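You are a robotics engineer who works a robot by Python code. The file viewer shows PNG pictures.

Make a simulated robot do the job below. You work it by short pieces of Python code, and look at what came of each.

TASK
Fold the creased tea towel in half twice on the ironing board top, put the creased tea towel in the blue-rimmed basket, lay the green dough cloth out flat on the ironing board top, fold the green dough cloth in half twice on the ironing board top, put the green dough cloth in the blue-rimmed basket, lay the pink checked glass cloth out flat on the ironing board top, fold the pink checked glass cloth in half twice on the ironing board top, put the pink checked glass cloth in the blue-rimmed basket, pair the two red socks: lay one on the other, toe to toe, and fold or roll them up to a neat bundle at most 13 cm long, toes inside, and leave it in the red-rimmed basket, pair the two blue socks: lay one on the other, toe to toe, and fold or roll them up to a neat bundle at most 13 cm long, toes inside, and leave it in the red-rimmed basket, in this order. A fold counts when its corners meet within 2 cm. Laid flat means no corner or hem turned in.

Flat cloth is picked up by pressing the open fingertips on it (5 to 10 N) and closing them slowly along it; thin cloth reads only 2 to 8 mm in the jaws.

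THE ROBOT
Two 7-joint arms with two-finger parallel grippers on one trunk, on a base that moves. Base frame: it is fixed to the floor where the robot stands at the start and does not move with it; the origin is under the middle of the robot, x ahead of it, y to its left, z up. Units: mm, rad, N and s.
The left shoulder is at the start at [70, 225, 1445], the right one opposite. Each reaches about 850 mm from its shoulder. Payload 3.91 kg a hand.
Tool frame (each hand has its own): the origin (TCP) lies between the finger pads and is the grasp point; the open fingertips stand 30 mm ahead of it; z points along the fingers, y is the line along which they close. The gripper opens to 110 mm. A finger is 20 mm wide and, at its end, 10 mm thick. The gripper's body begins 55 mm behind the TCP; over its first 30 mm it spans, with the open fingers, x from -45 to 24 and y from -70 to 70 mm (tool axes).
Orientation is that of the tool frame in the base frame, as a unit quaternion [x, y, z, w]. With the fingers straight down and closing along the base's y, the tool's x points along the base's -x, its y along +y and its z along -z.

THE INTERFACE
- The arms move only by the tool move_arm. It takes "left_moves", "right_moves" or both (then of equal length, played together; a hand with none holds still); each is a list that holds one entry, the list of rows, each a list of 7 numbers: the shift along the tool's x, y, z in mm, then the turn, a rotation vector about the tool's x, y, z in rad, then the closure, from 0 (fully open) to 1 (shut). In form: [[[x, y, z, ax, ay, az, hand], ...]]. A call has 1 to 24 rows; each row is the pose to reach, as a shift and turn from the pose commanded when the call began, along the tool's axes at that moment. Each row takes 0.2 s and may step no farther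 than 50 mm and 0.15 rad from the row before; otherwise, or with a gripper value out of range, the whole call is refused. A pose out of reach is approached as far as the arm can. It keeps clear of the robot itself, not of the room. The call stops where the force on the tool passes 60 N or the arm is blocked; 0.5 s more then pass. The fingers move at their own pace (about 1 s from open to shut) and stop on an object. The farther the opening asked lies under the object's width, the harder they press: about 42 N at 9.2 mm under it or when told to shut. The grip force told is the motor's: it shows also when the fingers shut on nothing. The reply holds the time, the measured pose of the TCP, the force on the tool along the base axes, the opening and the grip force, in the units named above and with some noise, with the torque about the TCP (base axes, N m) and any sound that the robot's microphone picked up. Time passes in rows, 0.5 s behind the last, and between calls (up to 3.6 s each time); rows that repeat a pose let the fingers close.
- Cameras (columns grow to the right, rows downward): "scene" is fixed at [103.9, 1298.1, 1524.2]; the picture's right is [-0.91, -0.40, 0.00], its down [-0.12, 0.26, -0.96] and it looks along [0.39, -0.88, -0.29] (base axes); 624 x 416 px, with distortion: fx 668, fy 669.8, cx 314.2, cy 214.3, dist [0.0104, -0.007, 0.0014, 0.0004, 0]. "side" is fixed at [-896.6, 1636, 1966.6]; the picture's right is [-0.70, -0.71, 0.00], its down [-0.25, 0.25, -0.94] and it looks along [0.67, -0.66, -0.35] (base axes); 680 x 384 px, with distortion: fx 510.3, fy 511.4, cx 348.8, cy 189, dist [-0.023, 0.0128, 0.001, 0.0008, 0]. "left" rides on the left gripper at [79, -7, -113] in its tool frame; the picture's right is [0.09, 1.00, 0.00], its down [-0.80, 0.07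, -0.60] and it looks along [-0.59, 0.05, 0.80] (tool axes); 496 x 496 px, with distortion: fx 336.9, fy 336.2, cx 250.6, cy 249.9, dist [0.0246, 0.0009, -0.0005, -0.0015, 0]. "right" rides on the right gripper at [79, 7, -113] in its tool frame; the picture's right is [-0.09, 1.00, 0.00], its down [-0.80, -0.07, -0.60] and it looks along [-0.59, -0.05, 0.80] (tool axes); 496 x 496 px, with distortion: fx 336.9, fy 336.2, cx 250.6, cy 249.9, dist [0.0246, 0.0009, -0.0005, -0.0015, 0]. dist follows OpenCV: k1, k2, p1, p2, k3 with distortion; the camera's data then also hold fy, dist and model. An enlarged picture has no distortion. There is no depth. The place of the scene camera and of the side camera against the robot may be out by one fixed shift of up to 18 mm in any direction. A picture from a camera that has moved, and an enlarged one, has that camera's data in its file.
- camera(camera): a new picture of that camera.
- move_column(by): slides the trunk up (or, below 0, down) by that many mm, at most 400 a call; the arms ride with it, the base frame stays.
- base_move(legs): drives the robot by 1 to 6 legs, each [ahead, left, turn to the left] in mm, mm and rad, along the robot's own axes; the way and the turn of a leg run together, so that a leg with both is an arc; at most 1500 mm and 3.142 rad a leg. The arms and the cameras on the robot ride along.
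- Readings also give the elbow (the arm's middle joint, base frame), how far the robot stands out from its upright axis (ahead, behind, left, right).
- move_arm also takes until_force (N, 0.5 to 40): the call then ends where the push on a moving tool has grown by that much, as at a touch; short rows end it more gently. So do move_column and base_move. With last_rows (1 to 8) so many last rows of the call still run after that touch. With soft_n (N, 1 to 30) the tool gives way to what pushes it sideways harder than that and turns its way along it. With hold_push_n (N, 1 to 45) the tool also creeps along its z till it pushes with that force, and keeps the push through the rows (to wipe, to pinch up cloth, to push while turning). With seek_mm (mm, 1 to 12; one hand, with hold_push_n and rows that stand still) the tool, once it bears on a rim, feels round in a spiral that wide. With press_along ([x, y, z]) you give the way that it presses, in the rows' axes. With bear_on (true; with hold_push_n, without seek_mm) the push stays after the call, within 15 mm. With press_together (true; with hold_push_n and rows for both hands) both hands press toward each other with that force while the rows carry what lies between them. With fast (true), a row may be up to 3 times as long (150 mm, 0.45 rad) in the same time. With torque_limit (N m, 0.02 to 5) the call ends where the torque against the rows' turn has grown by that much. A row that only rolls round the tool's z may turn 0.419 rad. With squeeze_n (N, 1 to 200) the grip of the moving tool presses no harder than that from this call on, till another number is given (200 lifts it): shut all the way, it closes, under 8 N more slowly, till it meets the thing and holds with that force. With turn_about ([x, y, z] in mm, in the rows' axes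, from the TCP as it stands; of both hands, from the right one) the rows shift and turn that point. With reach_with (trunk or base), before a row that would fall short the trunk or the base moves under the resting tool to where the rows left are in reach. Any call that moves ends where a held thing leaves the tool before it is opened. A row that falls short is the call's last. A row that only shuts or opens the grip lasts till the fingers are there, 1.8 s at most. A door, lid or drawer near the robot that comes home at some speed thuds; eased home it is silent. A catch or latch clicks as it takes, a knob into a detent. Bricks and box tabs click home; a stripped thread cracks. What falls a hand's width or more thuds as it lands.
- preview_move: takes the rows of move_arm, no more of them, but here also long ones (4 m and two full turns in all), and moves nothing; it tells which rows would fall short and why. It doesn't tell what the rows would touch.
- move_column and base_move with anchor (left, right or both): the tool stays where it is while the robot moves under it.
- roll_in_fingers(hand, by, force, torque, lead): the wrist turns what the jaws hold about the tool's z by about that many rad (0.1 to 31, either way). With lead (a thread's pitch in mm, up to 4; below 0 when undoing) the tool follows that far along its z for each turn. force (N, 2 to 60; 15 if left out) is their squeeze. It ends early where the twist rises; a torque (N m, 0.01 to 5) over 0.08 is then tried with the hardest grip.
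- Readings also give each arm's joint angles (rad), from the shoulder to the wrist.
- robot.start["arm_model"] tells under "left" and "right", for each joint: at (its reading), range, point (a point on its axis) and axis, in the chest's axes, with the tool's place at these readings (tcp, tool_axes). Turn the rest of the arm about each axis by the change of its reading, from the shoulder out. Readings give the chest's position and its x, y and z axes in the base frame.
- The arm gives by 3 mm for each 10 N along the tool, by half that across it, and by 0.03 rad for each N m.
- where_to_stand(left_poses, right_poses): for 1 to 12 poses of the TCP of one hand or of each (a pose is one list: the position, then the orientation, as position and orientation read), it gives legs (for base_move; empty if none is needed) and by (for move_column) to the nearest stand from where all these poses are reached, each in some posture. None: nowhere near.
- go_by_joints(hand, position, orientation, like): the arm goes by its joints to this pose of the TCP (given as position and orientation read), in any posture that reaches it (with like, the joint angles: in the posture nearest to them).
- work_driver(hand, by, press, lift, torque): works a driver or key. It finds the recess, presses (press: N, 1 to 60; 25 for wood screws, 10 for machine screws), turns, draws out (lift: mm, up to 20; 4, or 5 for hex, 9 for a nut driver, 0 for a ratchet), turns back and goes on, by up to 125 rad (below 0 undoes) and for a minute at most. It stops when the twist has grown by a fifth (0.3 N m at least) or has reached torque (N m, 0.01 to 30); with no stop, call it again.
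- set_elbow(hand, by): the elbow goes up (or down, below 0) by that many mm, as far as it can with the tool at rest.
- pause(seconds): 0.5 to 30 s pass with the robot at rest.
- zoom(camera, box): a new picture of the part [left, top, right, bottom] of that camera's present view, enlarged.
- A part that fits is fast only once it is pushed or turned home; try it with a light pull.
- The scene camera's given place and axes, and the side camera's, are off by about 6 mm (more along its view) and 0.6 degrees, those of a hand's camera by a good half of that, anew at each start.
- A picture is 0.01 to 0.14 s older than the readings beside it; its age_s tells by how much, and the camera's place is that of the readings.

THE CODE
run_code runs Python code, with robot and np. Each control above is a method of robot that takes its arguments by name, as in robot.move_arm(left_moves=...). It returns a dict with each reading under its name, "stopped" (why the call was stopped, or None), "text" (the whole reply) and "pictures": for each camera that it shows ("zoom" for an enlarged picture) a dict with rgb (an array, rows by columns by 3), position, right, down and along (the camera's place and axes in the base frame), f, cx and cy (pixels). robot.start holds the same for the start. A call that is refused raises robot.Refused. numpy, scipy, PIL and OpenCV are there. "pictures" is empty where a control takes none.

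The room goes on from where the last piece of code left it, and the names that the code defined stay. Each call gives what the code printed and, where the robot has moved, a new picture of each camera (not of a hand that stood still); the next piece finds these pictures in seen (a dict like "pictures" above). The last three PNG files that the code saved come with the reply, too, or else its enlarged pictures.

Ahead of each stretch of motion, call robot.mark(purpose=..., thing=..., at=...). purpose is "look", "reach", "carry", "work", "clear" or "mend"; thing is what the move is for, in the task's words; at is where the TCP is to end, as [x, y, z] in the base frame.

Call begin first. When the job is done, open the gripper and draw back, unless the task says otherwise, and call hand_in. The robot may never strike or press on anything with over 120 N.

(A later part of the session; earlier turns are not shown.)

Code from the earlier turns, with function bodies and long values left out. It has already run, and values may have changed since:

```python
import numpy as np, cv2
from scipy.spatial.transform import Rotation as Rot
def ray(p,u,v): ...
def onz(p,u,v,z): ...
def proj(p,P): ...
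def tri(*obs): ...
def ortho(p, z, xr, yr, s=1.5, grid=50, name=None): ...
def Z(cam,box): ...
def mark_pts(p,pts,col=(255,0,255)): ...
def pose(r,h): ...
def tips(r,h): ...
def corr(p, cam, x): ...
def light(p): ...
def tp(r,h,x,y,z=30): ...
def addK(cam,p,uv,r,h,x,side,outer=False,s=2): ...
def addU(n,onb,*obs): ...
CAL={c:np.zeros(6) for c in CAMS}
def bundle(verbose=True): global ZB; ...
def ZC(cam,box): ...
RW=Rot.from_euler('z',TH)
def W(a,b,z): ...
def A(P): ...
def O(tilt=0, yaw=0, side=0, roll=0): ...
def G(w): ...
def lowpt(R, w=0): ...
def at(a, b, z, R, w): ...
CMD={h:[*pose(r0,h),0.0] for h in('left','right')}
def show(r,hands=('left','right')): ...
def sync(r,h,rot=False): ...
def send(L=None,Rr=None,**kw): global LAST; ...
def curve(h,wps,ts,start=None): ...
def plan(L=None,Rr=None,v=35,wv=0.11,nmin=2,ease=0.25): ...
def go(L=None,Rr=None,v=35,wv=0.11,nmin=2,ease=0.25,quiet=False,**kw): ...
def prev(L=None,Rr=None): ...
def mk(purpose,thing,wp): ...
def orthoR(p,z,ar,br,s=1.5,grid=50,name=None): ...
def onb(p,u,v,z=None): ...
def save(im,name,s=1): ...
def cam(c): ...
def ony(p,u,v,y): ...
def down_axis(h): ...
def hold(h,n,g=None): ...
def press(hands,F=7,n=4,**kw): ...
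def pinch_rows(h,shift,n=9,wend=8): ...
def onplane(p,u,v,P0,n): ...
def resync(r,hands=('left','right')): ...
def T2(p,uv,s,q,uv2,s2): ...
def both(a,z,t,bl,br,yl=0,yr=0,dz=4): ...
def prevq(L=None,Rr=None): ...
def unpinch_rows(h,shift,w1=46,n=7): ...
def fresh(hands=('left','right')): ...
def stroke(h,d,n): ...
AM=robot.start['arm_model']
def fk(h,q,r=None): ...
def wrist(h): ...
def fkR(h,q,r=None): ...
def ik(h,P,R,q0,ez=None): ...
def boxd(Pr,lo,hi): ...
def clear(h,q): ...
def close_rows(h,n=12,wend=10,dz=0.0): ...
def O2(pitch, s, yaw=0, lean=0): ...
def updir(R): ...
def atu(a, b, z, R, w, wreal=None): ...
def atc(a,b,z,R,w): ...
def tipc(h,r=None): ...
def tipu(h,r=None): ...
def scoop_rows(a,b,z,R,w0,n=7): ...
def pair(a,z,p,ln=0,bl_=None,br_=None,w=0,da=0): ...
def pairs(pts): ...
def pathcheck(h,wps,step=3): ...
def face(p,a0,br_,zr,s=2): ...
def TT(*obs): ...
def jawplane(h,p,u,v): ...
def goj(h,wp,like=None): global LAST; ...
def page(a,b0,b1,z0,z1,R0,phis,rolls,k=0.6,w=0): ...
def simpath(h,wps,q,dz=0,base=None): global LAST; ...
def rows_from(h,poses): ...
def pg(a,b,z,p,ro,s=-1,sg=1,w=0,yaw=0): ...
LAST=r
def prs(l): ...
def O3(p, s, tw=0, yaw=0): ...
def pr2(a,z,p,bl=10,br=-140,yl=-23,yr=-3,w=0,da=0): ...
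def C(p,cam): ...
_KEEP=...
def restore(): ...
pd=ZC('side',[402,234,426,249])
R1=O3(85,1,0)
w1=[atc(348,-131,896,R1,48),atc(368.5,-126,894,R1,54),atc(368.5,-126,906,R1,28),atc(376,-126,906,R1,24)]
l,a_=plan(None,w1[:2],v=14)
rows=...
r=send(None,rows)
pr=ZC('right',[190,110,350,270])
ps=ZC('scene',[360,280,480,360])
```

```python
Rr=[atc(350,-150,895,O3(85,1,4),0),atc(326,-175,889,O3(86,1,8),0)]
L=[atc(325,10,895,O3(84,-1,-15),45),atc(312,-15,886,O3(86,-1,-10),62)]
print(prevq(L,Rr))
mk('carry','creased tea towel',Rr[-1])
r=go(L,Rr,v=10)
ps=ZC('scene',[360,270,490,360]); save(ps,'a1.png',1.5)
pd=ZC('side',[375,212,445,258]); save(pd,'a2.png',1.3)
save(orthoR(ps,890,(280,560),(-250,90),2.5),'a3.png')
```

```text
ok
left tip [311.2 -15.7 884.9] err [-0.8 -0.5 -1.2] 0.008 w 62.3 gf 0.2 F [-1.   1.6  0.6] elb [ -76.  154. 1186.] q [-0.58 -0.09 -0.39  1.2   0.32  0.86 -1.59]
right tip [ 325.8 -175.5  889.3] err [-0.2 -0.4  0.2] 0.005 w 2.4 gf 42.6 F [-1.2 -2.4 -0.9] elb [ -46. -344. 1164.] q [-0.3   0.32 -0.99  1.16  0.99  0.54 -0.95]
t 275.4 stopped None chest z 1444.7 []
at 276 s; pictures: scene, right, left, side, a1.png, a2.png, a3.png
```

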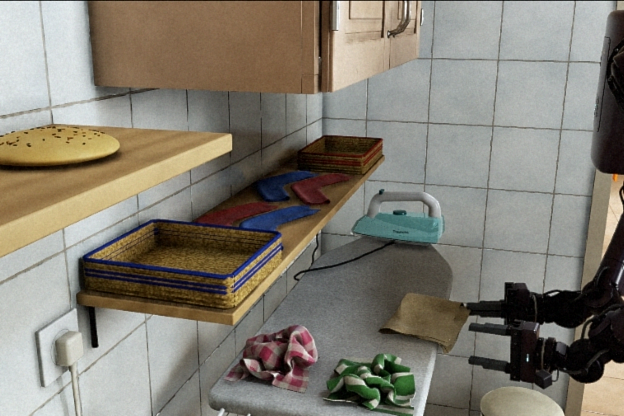

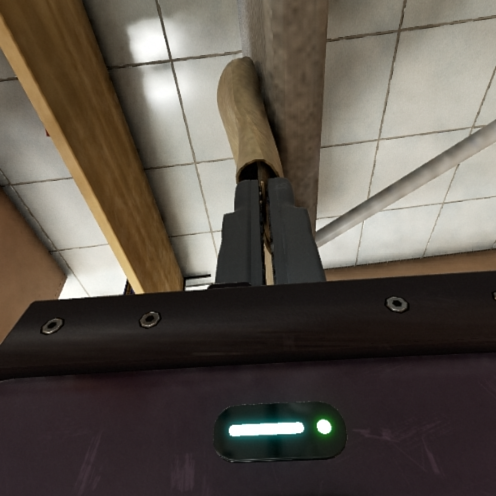

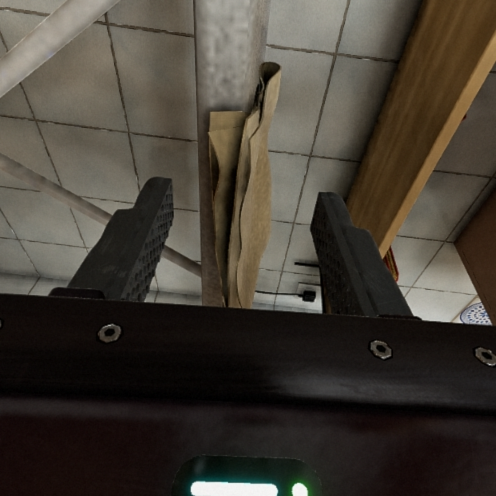

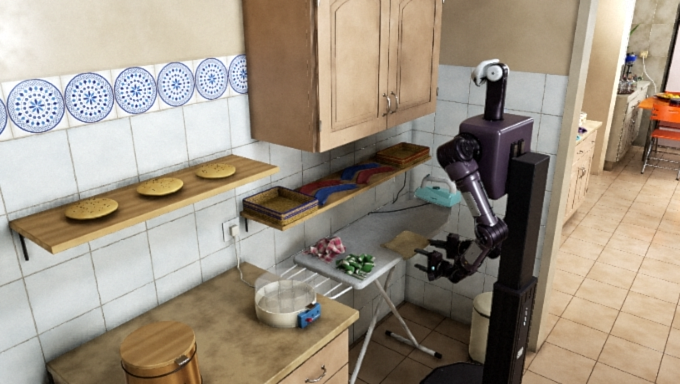

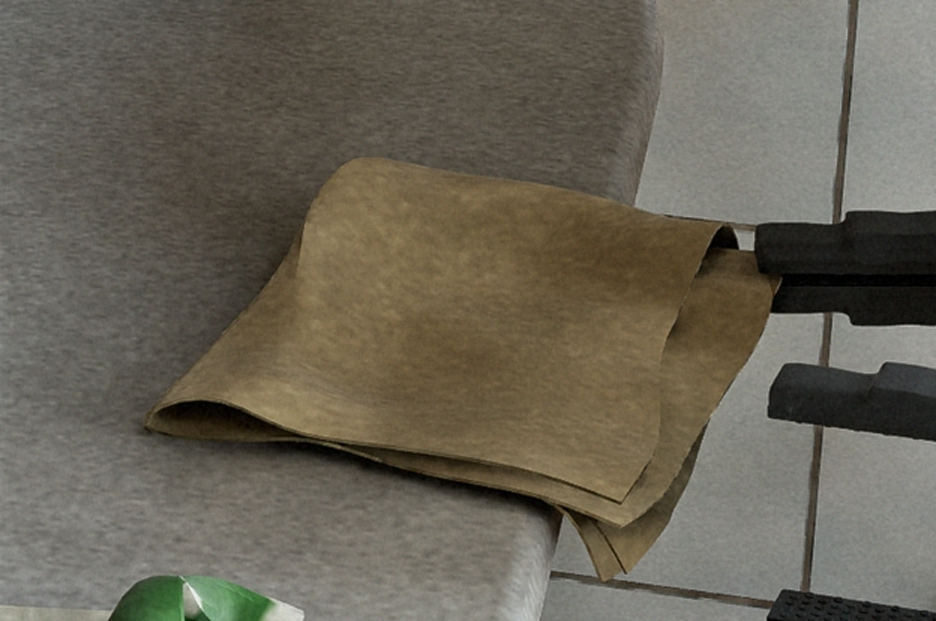

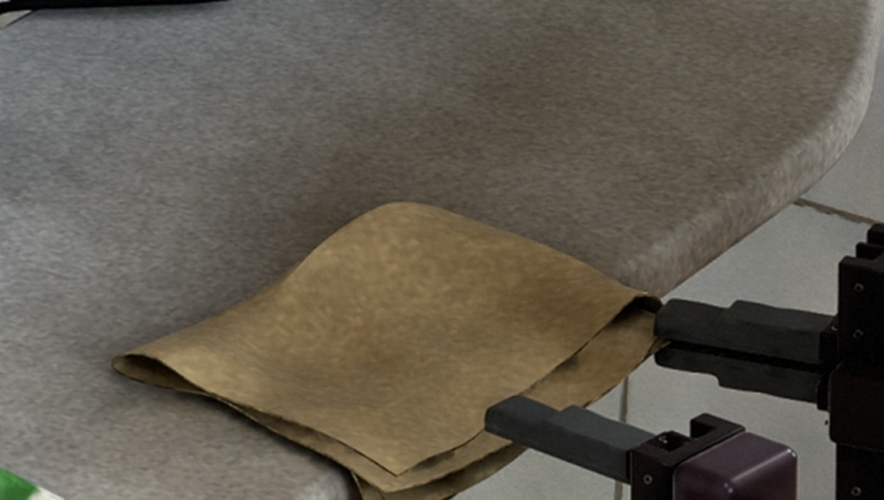

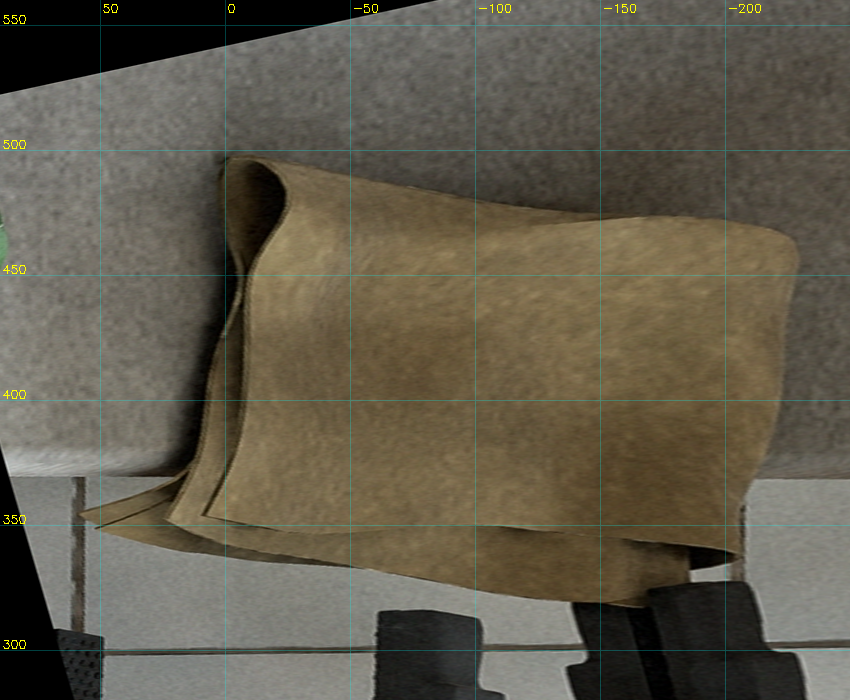

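```python
pl=ZC('left',[170,50,330,210]); save(pl,'a3.png',1.5)
pd2=ZC('side',[390,240,430,268]); save(pd2,'a2.png',1.3)
print(TT((ps,622/1.5,500/1.5),(pd,397/1.3,475/1.3)))
print(TT((ps,622/1.5,527/1.5),(pd,385/1.3,493/1.3)))
```

```text
(array([354.2,  -9.8, 881.4]), [0.3, 0.3])
(array([353. ,   1.1, 878.2]), [0.3, 0.3])
at 276 s; pictures: a3.png, a2.png
```

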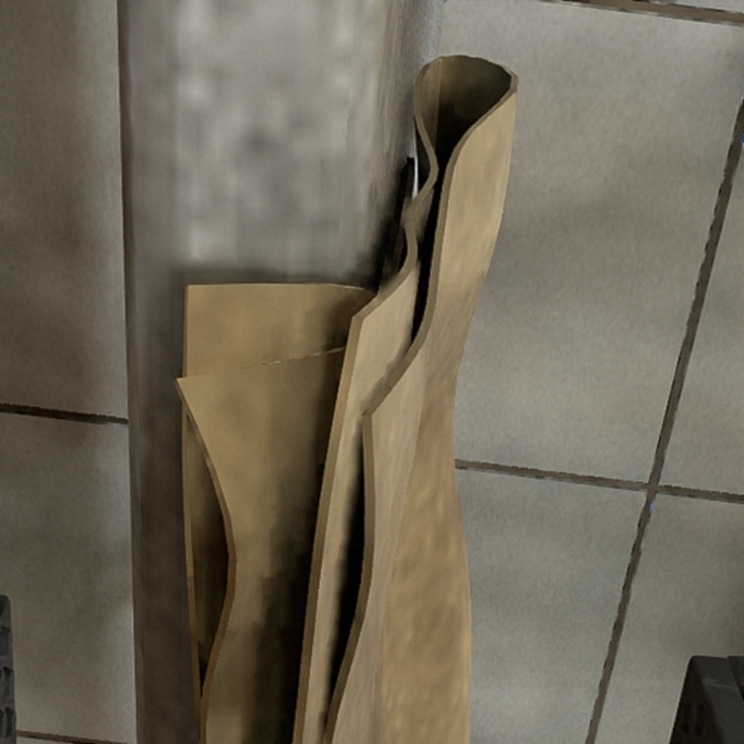

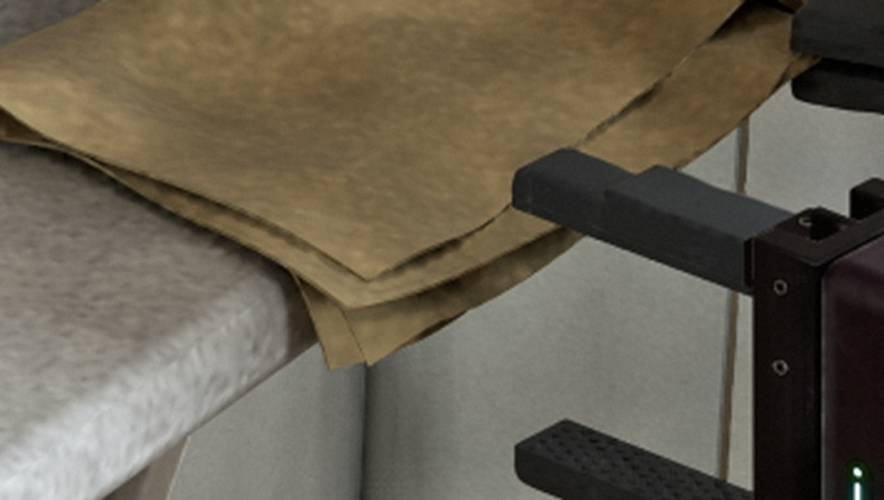

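```python
print(TT((ps,603/1.5,581/1.5),(pd2,330/1.3,370/1.3),(pl,188/1.5,285/1.5)))
print(TT((ps,626/1.5,573/1.5),(pd2,367/1.3,365/1.3),(pl,178/1.5,380/1.5)))
R1=O3(87,-1,-6)
w1=[atc(335,-55,876,R1,64),atc(366.5,-66,874,R1,62)]
w2=[atc(366.5,-48,884,R1,48),atc(366.5,-24,898,R1,30)]
print(prevq(w1+w2))
mk('reach','creased tea towel',w2[-1])
l,_=plan(w1,None,v=20)
r=send(l)
l,_=plan(w2,None,v=10)
r=send(l); show(r,['left'])
pl=ZC('left',[170,50,330,210]); save(pl,'a3.png',1.5)
ps=ZC('scene',[400,290,490,360]); save(ps,'a1.png',1.5)
```

```text
(array([356.6,   4.8, 862.2]), [0.8, 1.1, 0.6])
(array([350.6,  -3.2, 862. ]), [0.8, 1.0, 0.6])
left hand row 1, 2 (row 1: the arm would meet the robot's body; short by 12.0 mm and 0.017 rad
left tip [325.   -4.3 900.5] err [-41.4  20.7   2.6] 0.033 w 30.4 gf 0.1 F [-2.9  0.2  0.6] elb [ -40.  191. 1167.] q [-0.44  0.06 -0.77  1.16  0.92  0.67 -1.17]
t 279.1 stopped None chest z 1444.3 []
at 279 s; pictures: scene, left, side, a3.png, a1.png
```

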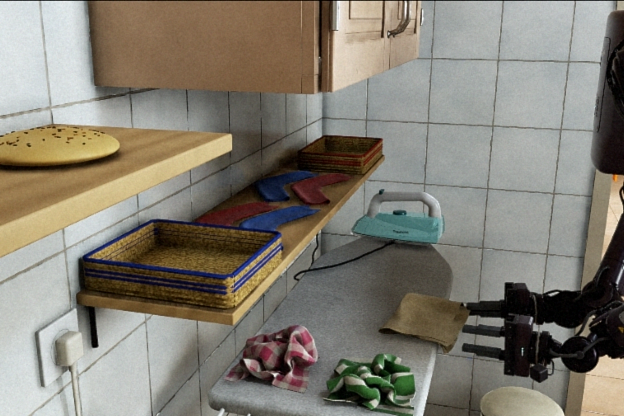

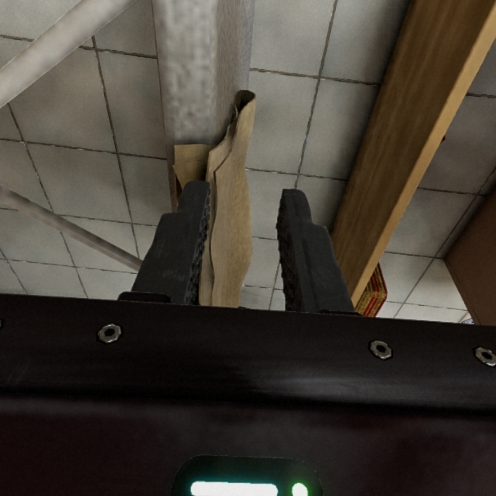

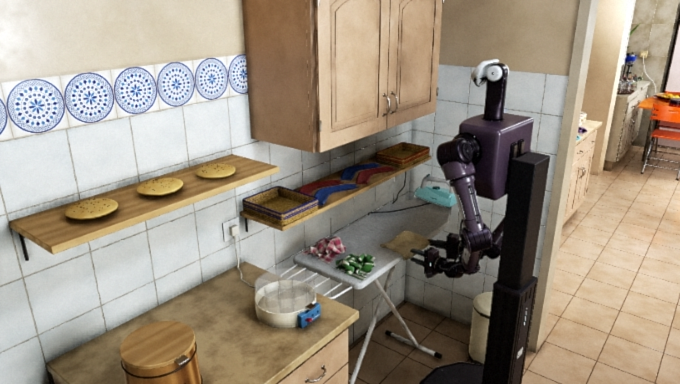

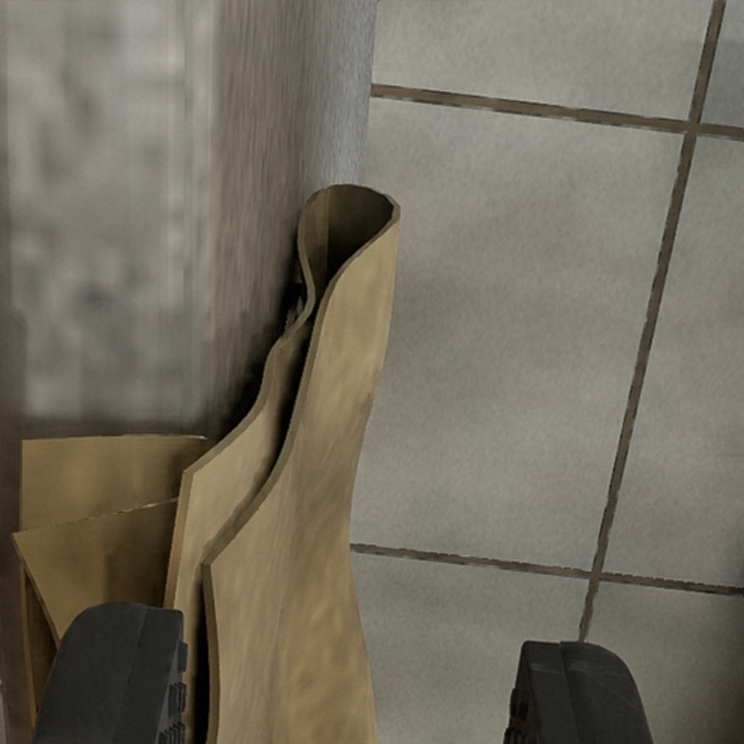

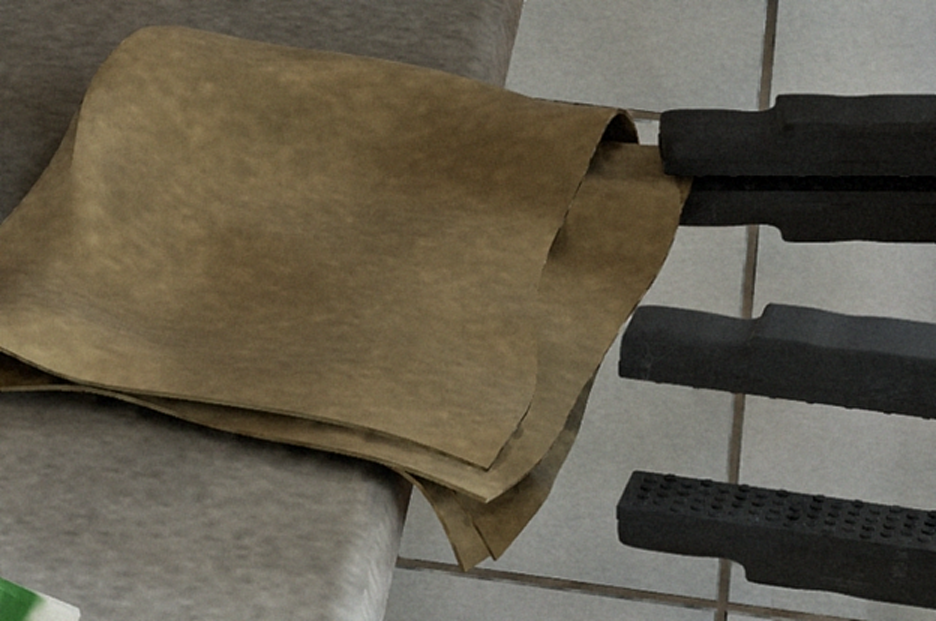

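```python
sync(LAST,'left',rot=True)
def tryL(yaw,b0):
    R1=O3(87,-1,yaw)
    return [atc(328,b0+12,878,R1,60),atc(364,b0,876,R1,58),atc(364,b0+15,886,R1,44),atc(364,-20,898,R1,30)]
for yaw in(-14,-20,-26):
    for b0 in(-55,-45):
        print(yaw,b0,prevq(tryL(yaw,b0)))
```

```text
-14 -55 ok
-14 -45 ok
-20 -55 ok
-20 -45 ok
-26 -55 ok
-26 -45 ok
at 279 s; pictures: scene, side
```

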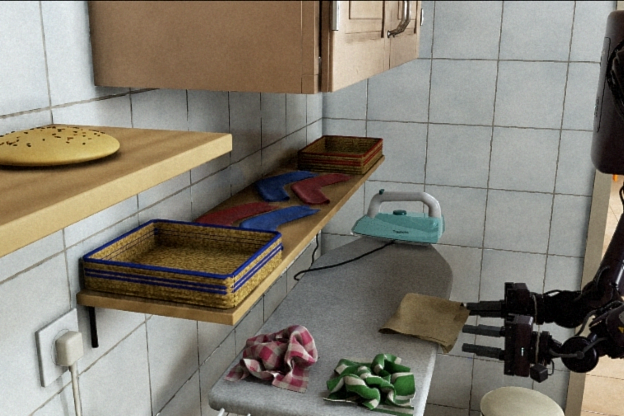

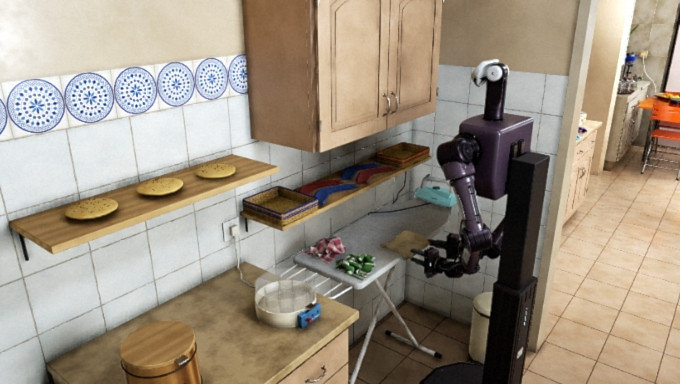

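```python
class NoGo(Exception): pass
def chk(L=None,Rr=None):
    ok=prevq(L,Rr)
    if ok!='ok': raise NoGo(ok)
def errs(r,hs=('left','right')): return max(np.linalg.norm(pose(r,h)[0]-CMD[h][0]) for h in hs)
def gog(L=None,Rr=None,**kw):
    chk(L,Rr); r=go(L,Rr,**kw); hs=[h for h,w in(('left',L),('right',Rr)) if w]
    if r['stopped'] or errs(r,hs)>8:
        for h in hs: sync(r,h,rot=True)
        raise NoGo('stopped %s / fell short'%r['stopped'])
    return r
R1=O3(87,-1,-16)
w1=[atc(324,-35,880,R1,60),atc(345,-52,876,R1,60),atc(365,-58,876,R1,58)]
w2=[atc(365,-42,885,R1,46),atc(365,-20,897,R1,30)]
chk(w1+w2)
gog(w1,v=18); r=gog(w2,v=10)
pl=ZC('left',[170,50,330,210]); save(pl,'a3.png',1.2)
ps=ZC('scene',[400,290,490,360]); save(ps,'a1.png',1.2)
```

```text
left tip [365.1 -57.2 875.9] err [ 0.   0.7 -0.1] 0.006 w 58.3 gf 0.1 F [-2.   1.   1.6] elb [   8.  165. 1152.] q [-0.27 -0.01 -0.78  0.94  0.8   0.7  -1.17]
t 281.3 stopped None chest z 1444.3 []
left tip [364.6 -19.1 897.5] err [-0.4  0.8  0.5] 0.003 w 30.4 gf 0.0 F [-2.3  0.8  1.4] elb [  -7.  213. 1158.] q [-0.34  0.15 -0.81  1.16  0.8   0.61 -1.16]
t 282.8 stopped None chest z 1444.3 []
at 283 s; pictures: scene, left, side, a3.png, a1.png
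```

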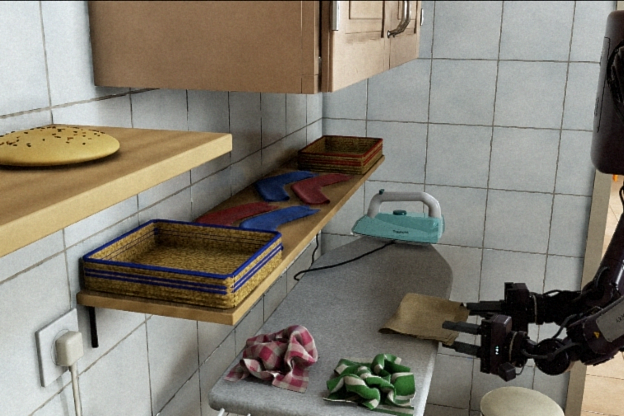

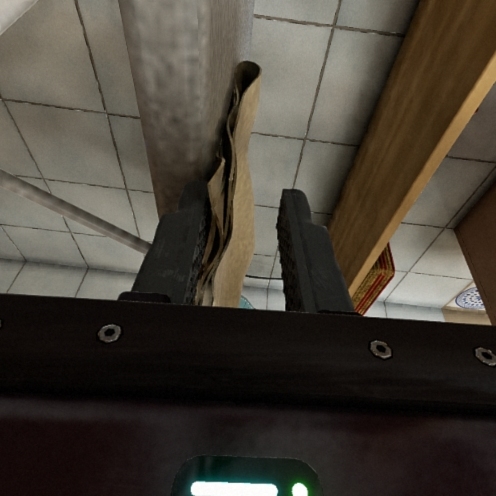

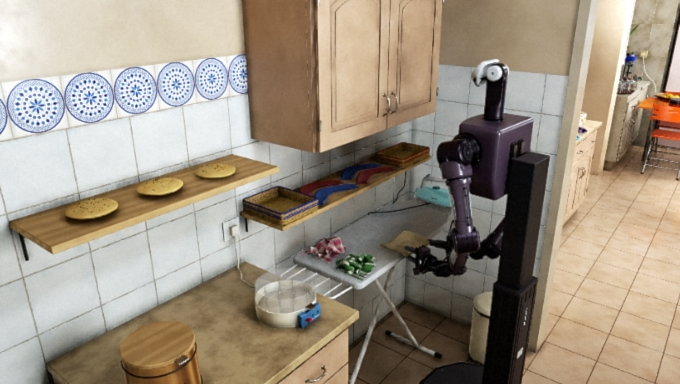

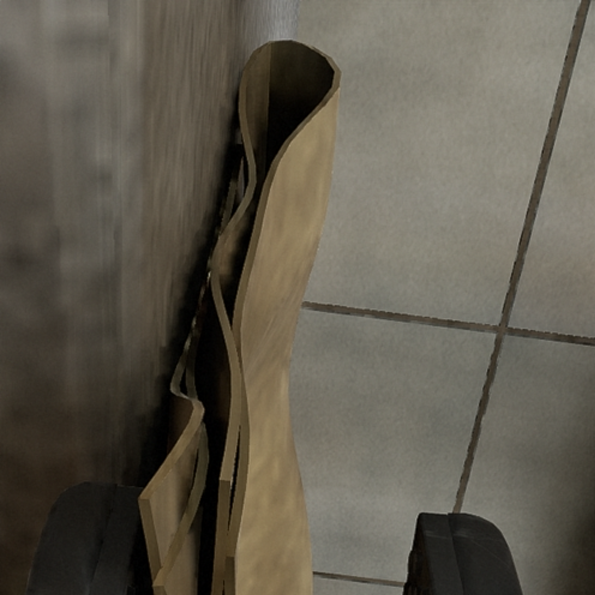

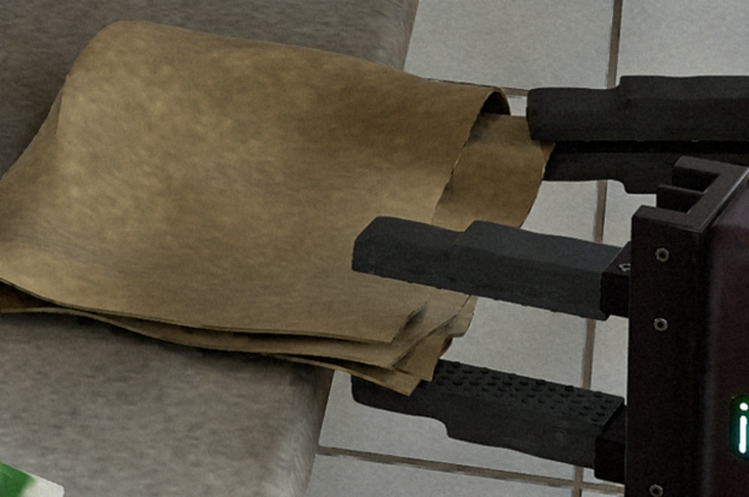

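```python
R1=CMD['left'][1]
r=send([atc(365,-20,897-(30-w)/2*0.7,R1,w) for w in(20,10,0,0,0)]); show(r,['left'])
R2=O3(87,1,6)
w1=[atc(324,-175,888,R2,24),atc(324,-176,880,R2,60),atc(341,-174,878,R2,62),atc(357,-172,882,R2,58)]
mk('reach','creased tea towel',w1[-1])
r=gog(None,w1,v=14)
pr=ZC('right',[170,90,350,270]); save(pr,'a3.png',1.2)
ps=ZC('scene',[400,280,490,350]); save(ps,'a1.png',1.2)
print([k for k in LAST.keys()])
```

```text
left tip [364.9 -19.3 887.1] err [-0.1  0.6  0.5] 0.011 w 4.2 gf 42.6 F [-1.3  0.3  2.3] elb [  -4.  203. 1156.] q [-0.32  0.12 -0.79  1.09  0.79  0.65 -1.14]
t 284.0 stopped None chest z 1444.3 []
right tip [ 357.1 -171.7  882.8] err [0.1 0.4 0.7] 0.009 w 57.6 gf 0.0 F [-2.  -2.  -1.7] elb [ -27. -320. 1154.] q [-0.24  0.23 -0.95  1.06  0.97  0.55 -0.94]
t 285.9 stopped None chest z 1444.3 []
['stopped', 'text', 't', 'left_position', 'left_orientation', 'left_ft_force', 'left_ft_torque', 'left_width', 'left_finger_force', 'left_joint angles', 'left_elbow', 'right_position', 'right_orientation', 'right_ft_force', 'right_ft_torque', 'right_width', 'right_finger_force', 'right_joint angles', 'right_elbow', "right joints allow a turn about the tool's z of", 'trunk travel left (down, up)', 'robot x, y, heading', 'stands out', 'chest position', 'chest axes', 'pictures']
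at 286 s; pictures: scene, right, left, side, a3.png, a1.png
```

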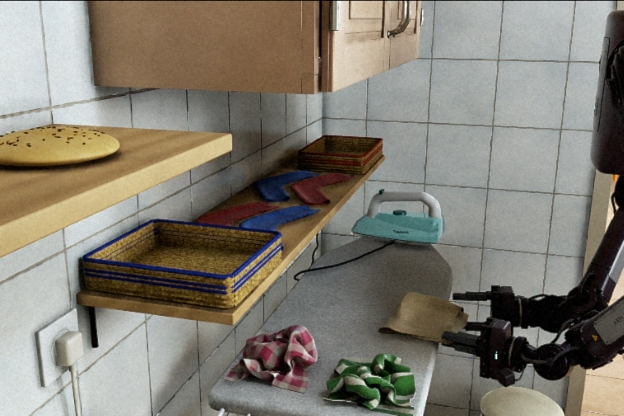

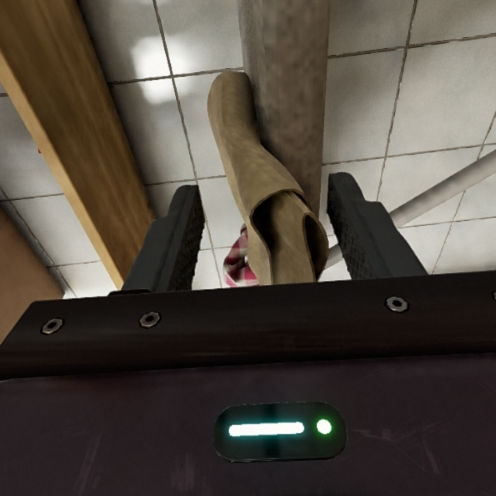

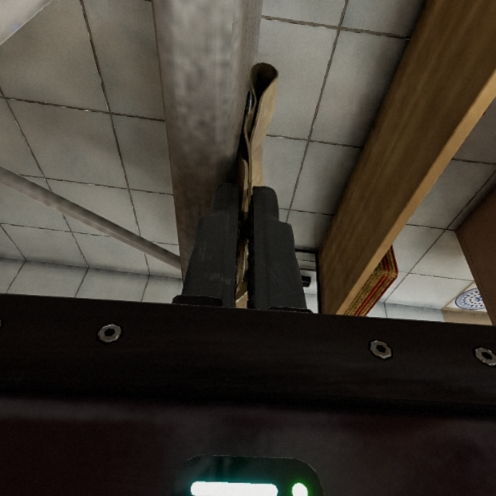

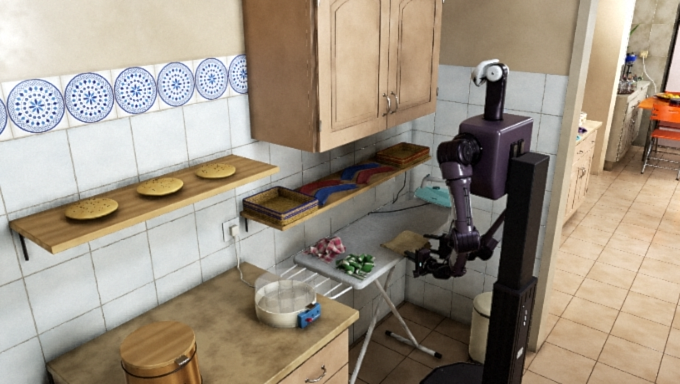

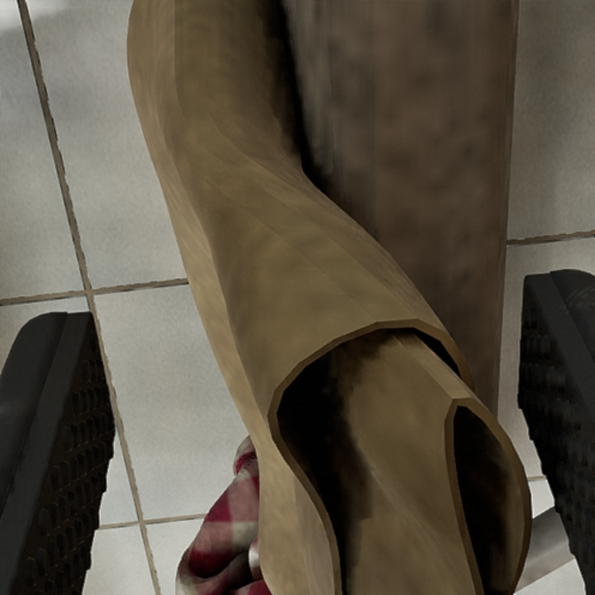

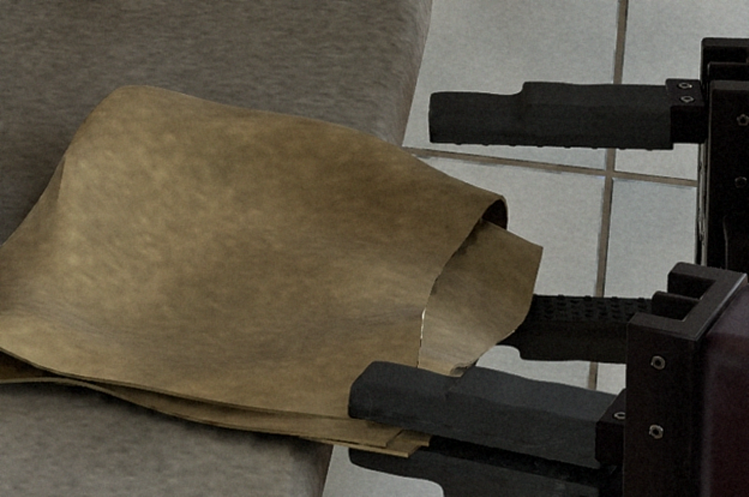

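```python
r=send(None,close_rows('right',n=4,wend=10,dz=5)+hold('right',0)); show(r)
print(LAST['chest position'],LAST['chest axes'],LAST['robot x, y, heading'],LAST['stands out'],LAST['trunk travel left (down, up)'])
def stand(a,b,hd,dz=0):
    # a reading-like dict for the base at room a,b with room heading hd (deg)
    x,y,h0=LAST['robot x, y, heading']; d=dict(LAST)
    Rz=Rot.from_euler('z',np.radians(hd)+RW.magnitude()-h0)
    d['chest position']=list(Rz.apply(np.array(LAST['chest position'])-[x,y,0])+W(a,b,0)+[0,0,dz])
    d['chest axes']=[list(Rz.apply(v)) for v in LAST['chest axes']]
    return d
def simat(st,h,wps,q):
    global LAST
    keep=LAST; LAST=st; out=[]
    try:
        for P,R,g in wps:
            q,e=ik(h,P,R,np.array(q)); pts=fkR(h,q)[0]
            out.append((round(e,1),q.round(2).tolist(),A(pts[3]).round().tolist(),A(pts[5]).round().tolist(),clear(h,q)))
    finally: LAST=keep
    return out
print(AM['left']['range'],AM['right']['range'])
def bp(a,z,p,w=0,bc=371,hw=76,yl=-13,yr=9,da=0): return atc(a,bc+hw,z,O3(p,-1,yl),w),atc(a+da,bc-hw,z,O3(p,1,yr),w)
path=[(500,1150,75),(520,1290,88),(650,1315,88),(790,1310,85),(805,1250,70),(770,1195,52),(720,1162,42),(680,1152,38)]
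L,Rr=prs([bp(*x) for x in path])
for sa,sb in((0,250),(-40,300),(30,300)):
    st=stand(sa,sb,0); print(sa,sb)
    for h,w in(('left',L),('right',Rr)):
        for o in simat(st,h,w,LAST[h+'_joint angles']): print('  ',h[0],o)
```

```text
left tip [364.9 -19.3 887. ] err [-0.1  0.6  0.4] 0.009 w 4.2 gf 42.5 F [-1.3  0.2  2.3] elb [  -4.  204. 1156.] q [-0.32  0.12 -0.79  1.09  0.79  0.65 -1.14]
right tip [ 357.5 -172.6  887.6] err [ 0.5 -0.4  0.4] 0.009 w 5.1 gf 41.8 F [-1.1 -1.5 -1.3] elb [ -29. -324. 1155.] q [-0.24  0.24 -0.96  1.08  0.98  0.55 -0.95]
t 289.3 stopped None chest z 1444.3 []
[-6.5, -44.7, 1444.3] [[0.9984, 0.0568, -0.001], [-0.0568, 0.9984, 0.0002], [0.001, -0.0002, 1.0]] [-6.3, -44.2, 0.061] [380.0, 260.0, 320.0, 360.0] [-940.0, 0.0]
[[-1.15192, 2.96706], [-0.40143, 2.56563], [-2.56563, 2.56563], [0.03491, 2.51327], [-1.46608, 1.46608], [-2.00713, 2.00713], [-3.00197, 3.00197]] [[-1.15192, 2.96706], [-0.40143, 2.56563], [-2.56563, 2.56563], [0.03491, 2.51327], [-1.46608, 1.46608], [-2.00713, 2.00713], [-3.00197, 3.00197]]
0 250
   l (0.0, [-0.44, 0.84, -0.31, 2.23, 0.29, -0.35, -0.93], [-2.0, 694.0, 1252.0], [293.0, 497.0, 1206.0], {'shelf': 196, 'cup': 213})
   l (0.0, [-0.37, 0.89, -0.17, 2.4, 0.29, -0.42, -0.92], [18.0, 706.0, 1260.0], [306.0, 497.0, 1298.0], {'shelf': 206, 'cup': 122})
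   l (0.0, [0.2, 0.7, -0.3, 2.01, -0.03, -0.48, -0.83], [132.0, 662.0, 1220.0], [436.0, 497.0, 1323.0], {'shelf': 131, 'cup': 73})
   l (0.0, [0.64, 0.47, -0.41, 1.44, -0.18, -0.37, -0.88], [245.0, 602.0, 1240.0], [576.0, 497.0, 1329.0], {'shelf': 116, 'cup': 73})
   l (0.0, [0.74, 0.42, -0.39, 1.27, -0.4, -0.5, -0.79], [267.0, 588.0, 1253.0], [604.0, 497.0, 1323.0], {'shelf': 85, 'cup': 98})
   l (0.0, [0.76, 0.39, -0.31, 1.24, -0.74, -0.72, -0.61], [274.0, 581.0, 1256.0], [601.0, 497.0, 1327.0], {'shelf': 67, 'cup': 102})
   l (0.0, [0.71, 0.39, -0.23, 1.31, -0.99, -0.85, -0.42], [264.0, 582.0, 1246.0], [577.0, 497.0, 1321.0], {'shelf': 53, 'cup': 105})
   l (0.0, [0.64, 0.39, -0.18, 1.42, -1.16, -0.9, -0.27], [250.0, 585.0, 1234.0], [548.0, 497.0, 1321.0], {'shelf': 57, 'cup': 104})
   r (0.0, [-0.03, 0.08, -1.01, 1.9, 0.91, -0.43, -1.72], [66.0, 17.0, 1144.0], [290.0, 261.0, 1206.0], {'shelf': 198, 'cup': 201})
   r (0.0, [0.1, 0.01, -1.01, 2.05, 0.96, -0.43, -1.93], [105.0, 37.0, 1147.0], [303.0, 261.0, 1297.0], {'shelf': 207, 'cup': 101})
   r (0.0, [0.37, -0.09, -0.75, 1.72, 0.66, -0.54, -1.7], [187.0, 65.0, 1173.0], [433.0, 261.0, 1322.0], {'shelf': 132, 'cup': 36})
   r (0.0, [0.72, -0.21, -0.52, 1.14, 0.38, -0.44, -1.49], [270.0, 97.0, 1238.0], [574.0, 261.0, 1329.0], {'shelf': 116, 'cup': 36})
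   r (0.0, [0.8, -0.27, -0.43, 0.98, 0.3, -0.61, -1.45], [283.0, 110.0, 1257.0], [601.0, 261.0, 1324.0], {'shelf': 86, 'cup': 56})
   r (0.0, [0.78, -0.3, -0.37, 1.01, 0.29, -0.92, -1.47], [278.0, 119.0, 1256.0], [599.0, 261.0, 1329.0], {'shelf': 67, 'cup': 52})
   r (0.0, [0.68, -0.29, -0.4, 1.14, 0.33, -1.13, -1.49], [259.0, 118.0, 1236.0], [575.0, 261.0, 1323.0], {'shelf': 54, 'cup': 60})
   r (0.0, [0.6, -0.26, -0.47, 1.28, 0.39, -1.25, -1.49], [241.0, 110.0, 1217.0], [546.0, 261.0, 1323.0], {'shelf': 58, 'cup': 62})
-40 300
   l (0.0, [-0.21, 0.64, -0.45, 2.12, 0.26, -0.45, -1.07], [-5.0, 696.0, 1200.0], [293.0, 497.0, 1206.0], {'shelf': 196, 'cup': 213})
   l (0.0, [-0.08, 0.65, -0.38, 2.28, 0.26, -0.52, -1.11], [26.0, 699.0, 1200.0], [306.0, 497.0, 1298.0], {'shelf': 206, 'cup': 122})
   l (0.0, [0.35, 0.48, -0.39, 1.86, 0.01, -0.52, -1.0], [137.0, 655.0, 1198.0], [436.0, 497.0, 1323.0], {'shelf': 131, 'cup': 73})
   l (0.0, [0.76, 0.28, -0.43, 1.23, -0.12, -0.36, -1.02], [241.0, 599.0, 1248.0], [576.0, 497.0, 1329.0], {'shelf': 116, 'cup': 73})
   l (0.0, [0.86, 0.23, -0.39, 1.04, -0.3, -0.5, -0.96], [261.0, 584.0, 1267.0], [604.0, 497.0, 1323.0], {'shelf': 85, 'cup': 98})
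   l (0.0, [0.86, 0.2, -0.29, 1.02, -0.56, -0.77, -0.84], [264.0, 576.0, 1268.0], [601.0, 497.0, 1327.0], {'shelf': 67, 'cup': 100})
   l (0.0, [0.78, 0.18, -0.19, 1.13, -0.76, -0.96, -0.71], [249.0, 573.0, 1249.0], [577.0, 497.0, 1321.0], {'shelf': 53, 'cup': 104})
   l (0.0, [0.69, 0.16, -0.1, 1.26, -0.91, -1.08, -0.62], [232.0, 568.0, 1230.0], [548.0, 497.0, 1321.0], {'shelf': 57, 'cup': 105})
   r (0.0, [0.04, 0.23, -0.9, 1.92, 0.77, -0.52, -1.54], [50.0, 22.0, 1149.0], [290.0, 261.0, 1206.0], {'shelf': 198, 'cup': 201})
   r (0.0, [0.18, 0.18, -0.89, 2.06, 0.83, -0.54, -1.72], [90.0, 36.0, 1154.0], [303.0, 261.0, 1297.0], {'shelf': 207, 'cup': 101})
   r (0.0, [0.45, 0.05, -0.67, 1.69, 0.5, -0.58, -1.49], [171.0, 70.0, 1182.0], [433.0, 261.0, 1323.0], {'shelf': 132, 'cup': 36})
   r (0.0, [0.82, -0.1, -0.51, 1.04, 0.25, -0.41, -1.32], [255.0, 112.0, 1256.0], [574.0, 261.0, 1329.0], {'shelf': 116, 'cup': 36})
   r (0.0, [0.91, -0.15, -0.43, 0.85, 0.13, -0.56, -1.28], [270.0, 127.0, 1279.0], [601.0, 261.0, 1324.0], {'shelf': 86, 'cup': 52})
   r (0.0, [0.89, -0.19, -0.33, 0.88, 0.04, -0.87, -1.28], [265.0, 135.0, 1275.0], [599.0, 261.0, 1329.0], {'shelf': 67, 'cup': 47})
   r (0.0, [0.78, -0.19, -0.31, 1.04, 0.03, -1.09, -1.27], [245.0, 135.0, 1250.0], [575.0, 261.0, 1323.0], {'shelf': 54, 'cup': 57})
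   r (0.0, [0.67, -0.18, -0.33, 1.21, 0.03, -1.22, -1.27], [223.0, 132.0, 1227.0], [546.0, 261.0, 1323.0], {'shelf': 58, 'cup': 62})
30 300
   l (0.0, [-0.44, 0.73, -0.48, 2.29, 0.44, -0.38, -1.17], [15.0, 717.0, 1229.0], [293.0, 497.0, 1206.0], {'shelf': 196, 'cup': 213})
   l (0.0, [-0.33, 0.74, -0.4, 2.48, 0.45, -0.46, -1.23], [41.0, 721.0, 1225.0], [306.0, 497.0, 1298.0], {'shelf': 206, 'cup': 122})
   l (0.0, [0.15, 0.58, -0.38, 2.12, 0.1, -0.58, -1.02], [154.0, 682.0, 1196.0], [436.0, 497.0, 1323.0], {'shelf': 131, 'cup': 73})
   l (0.0, [0.56, 0.39, -0.41, 1.58, -0.09, -0.49, -0.98], [261.0, 630.0, 1217.0], [576.0, 497.0, 1329.0], {'shelf': 116, 'cup': 73})
   l (0.0, [0.63, 0.33, -0.36, 1.44, -0.32, -0.64, -0.88], [280.0, 613.0, 1225.0], [604.0, 497.0, 1323.0], {'shelf': 85, 'cup': 98})
   l (0.0, [0.63, 0.25, -0.21, 1.41, -0.66, -0.91, -0.73], [284.0, 592.0, 1220.0], [601.0, 497.0, 1327.0], {'shelf': 67, 'cup': 101})
   l (0.0, [0.56, 0.17, -0.07, 1.48, -0.92, -1.09, -0.6], [270.0, 572.0, 1204.0], [577.0, 497.0, 1321.0], {'shelf': 53, 'cup': 105})
   l (0.0, [0.49, 0.09, 0.04, 1.57, -1.12, -1.22, -0.5], [255.0, 550.0, 1191.0], [548.0, 497.0, 1321.0], {'shelf': 57, 'cup': 106})
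   r (0.0, [-0.13, 0.26, -0.99, 2.08, 0.9, -0.42, -1.69], [67.0, 14.0, 1151.0], [290.0, 261.0, 1206.0], {'shelf': 198, 'cup': 201})
   r (0.0, [-0.01, 0.17, -1.0, 2.24, 0.95, -0.43, -1.93], [103.0, 39.0, 1146.0], [303.0, 261.0, 1297.0], {'shelf': 207, 'cup': 101})
   r (0.0, [0.28, 0.06, -0.73, 1.93, 0.64, -0.6, -1.67], [192.0, 68.0, 1160.0], [433.0, 261.0, 1322.0], {'shelf': 132, 'cup': 36})
   r (0.0, [0.59, -0.07, -0.52, 1.41, 0.33, -0.53, -1.46], [276.0, 104.0, 1207.0], [574.0, 261.0, 1329.0], {'shelf': 116, 'cup': 36})
   r (0.0, [0.65, -0.13, -0.44, 1.28, 0.24, -0.72, -1.43], [288.0, 121.0, 1219.0], [601.0, 261.0, 1324.0], {'shelf': 86, 'cup': 61})
   r (0.0, [0.62, -0.18, -0.38, 1.3, 0.21, -1.03, -1.44], [282.0, 133.0, 1217.0], [599.0, 261.0, 1329.0], {'shelf': 67, 'cup': 57})
   r (0.0, [0.54, -0.17, -0.4, 1.41, 0.24, -1.23, -1.44], [262.0, 132.0, 1202.0], [575.0, 261.0, 1323.0], {'shelf': 54, 'cup': 62})
   r (0.0, [0.46, -0.14, -0.44, 1.53, 0.27, -1.34, -1.43], [244.0, 123.0, 1188.0], [546.0, 261.0, 1323.0], {'shelf': 58, 'cup': 63})
at 289 s; pictures: scene, right, side
```

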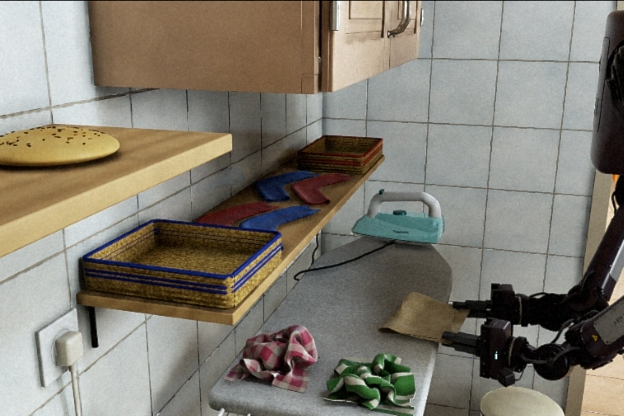

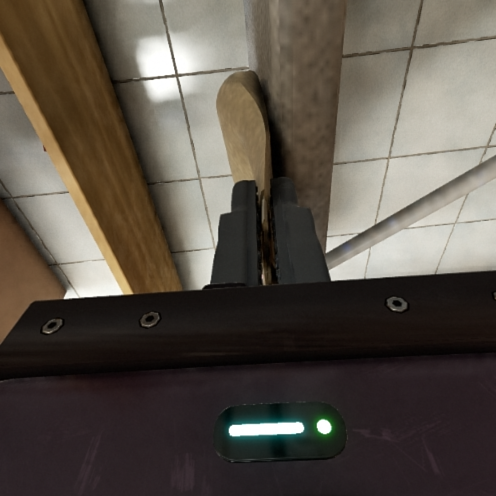

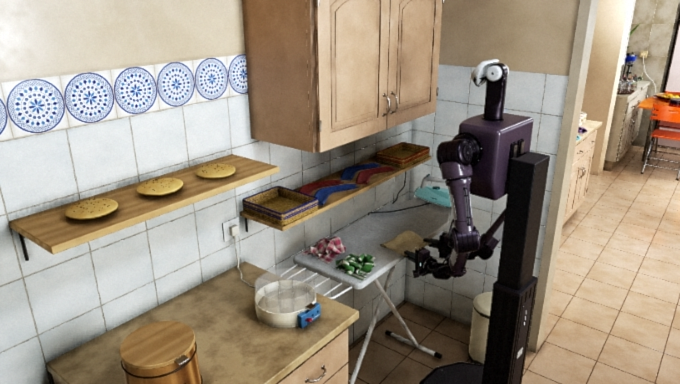

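```python
S_=cam('scene'); D_=cam('side')
print('bread shelf corner top',TT((S_,463/2,268/2),(D_,557/2,334/2)))
print('counter corner',onb(D_,718/2,626/2,880), onb(D_,718/2,626/2,860))
print('proofer',onb(D_,640/2,612/2,930),onb(D_,570/2,548/2,1020))
ps=ZC('scene',[70,205,300,325]); save(ps,'a1.png',1.6)
pd=ZC('side',[235,178,330,235]); save(pd,'a2.png',1.4)
```

```text
bread shelf corner top (array([ 601.6,  507.9, 1382.6]), [0.7, 0.7])
counter corner [264.3 468.7 880. ] [281.3 445.  860. ]
proofer [357.4 577.5 930. ] [ 500.8  601.1 1020. ]
at 290 s; pictures: a1.png, a2.png
```

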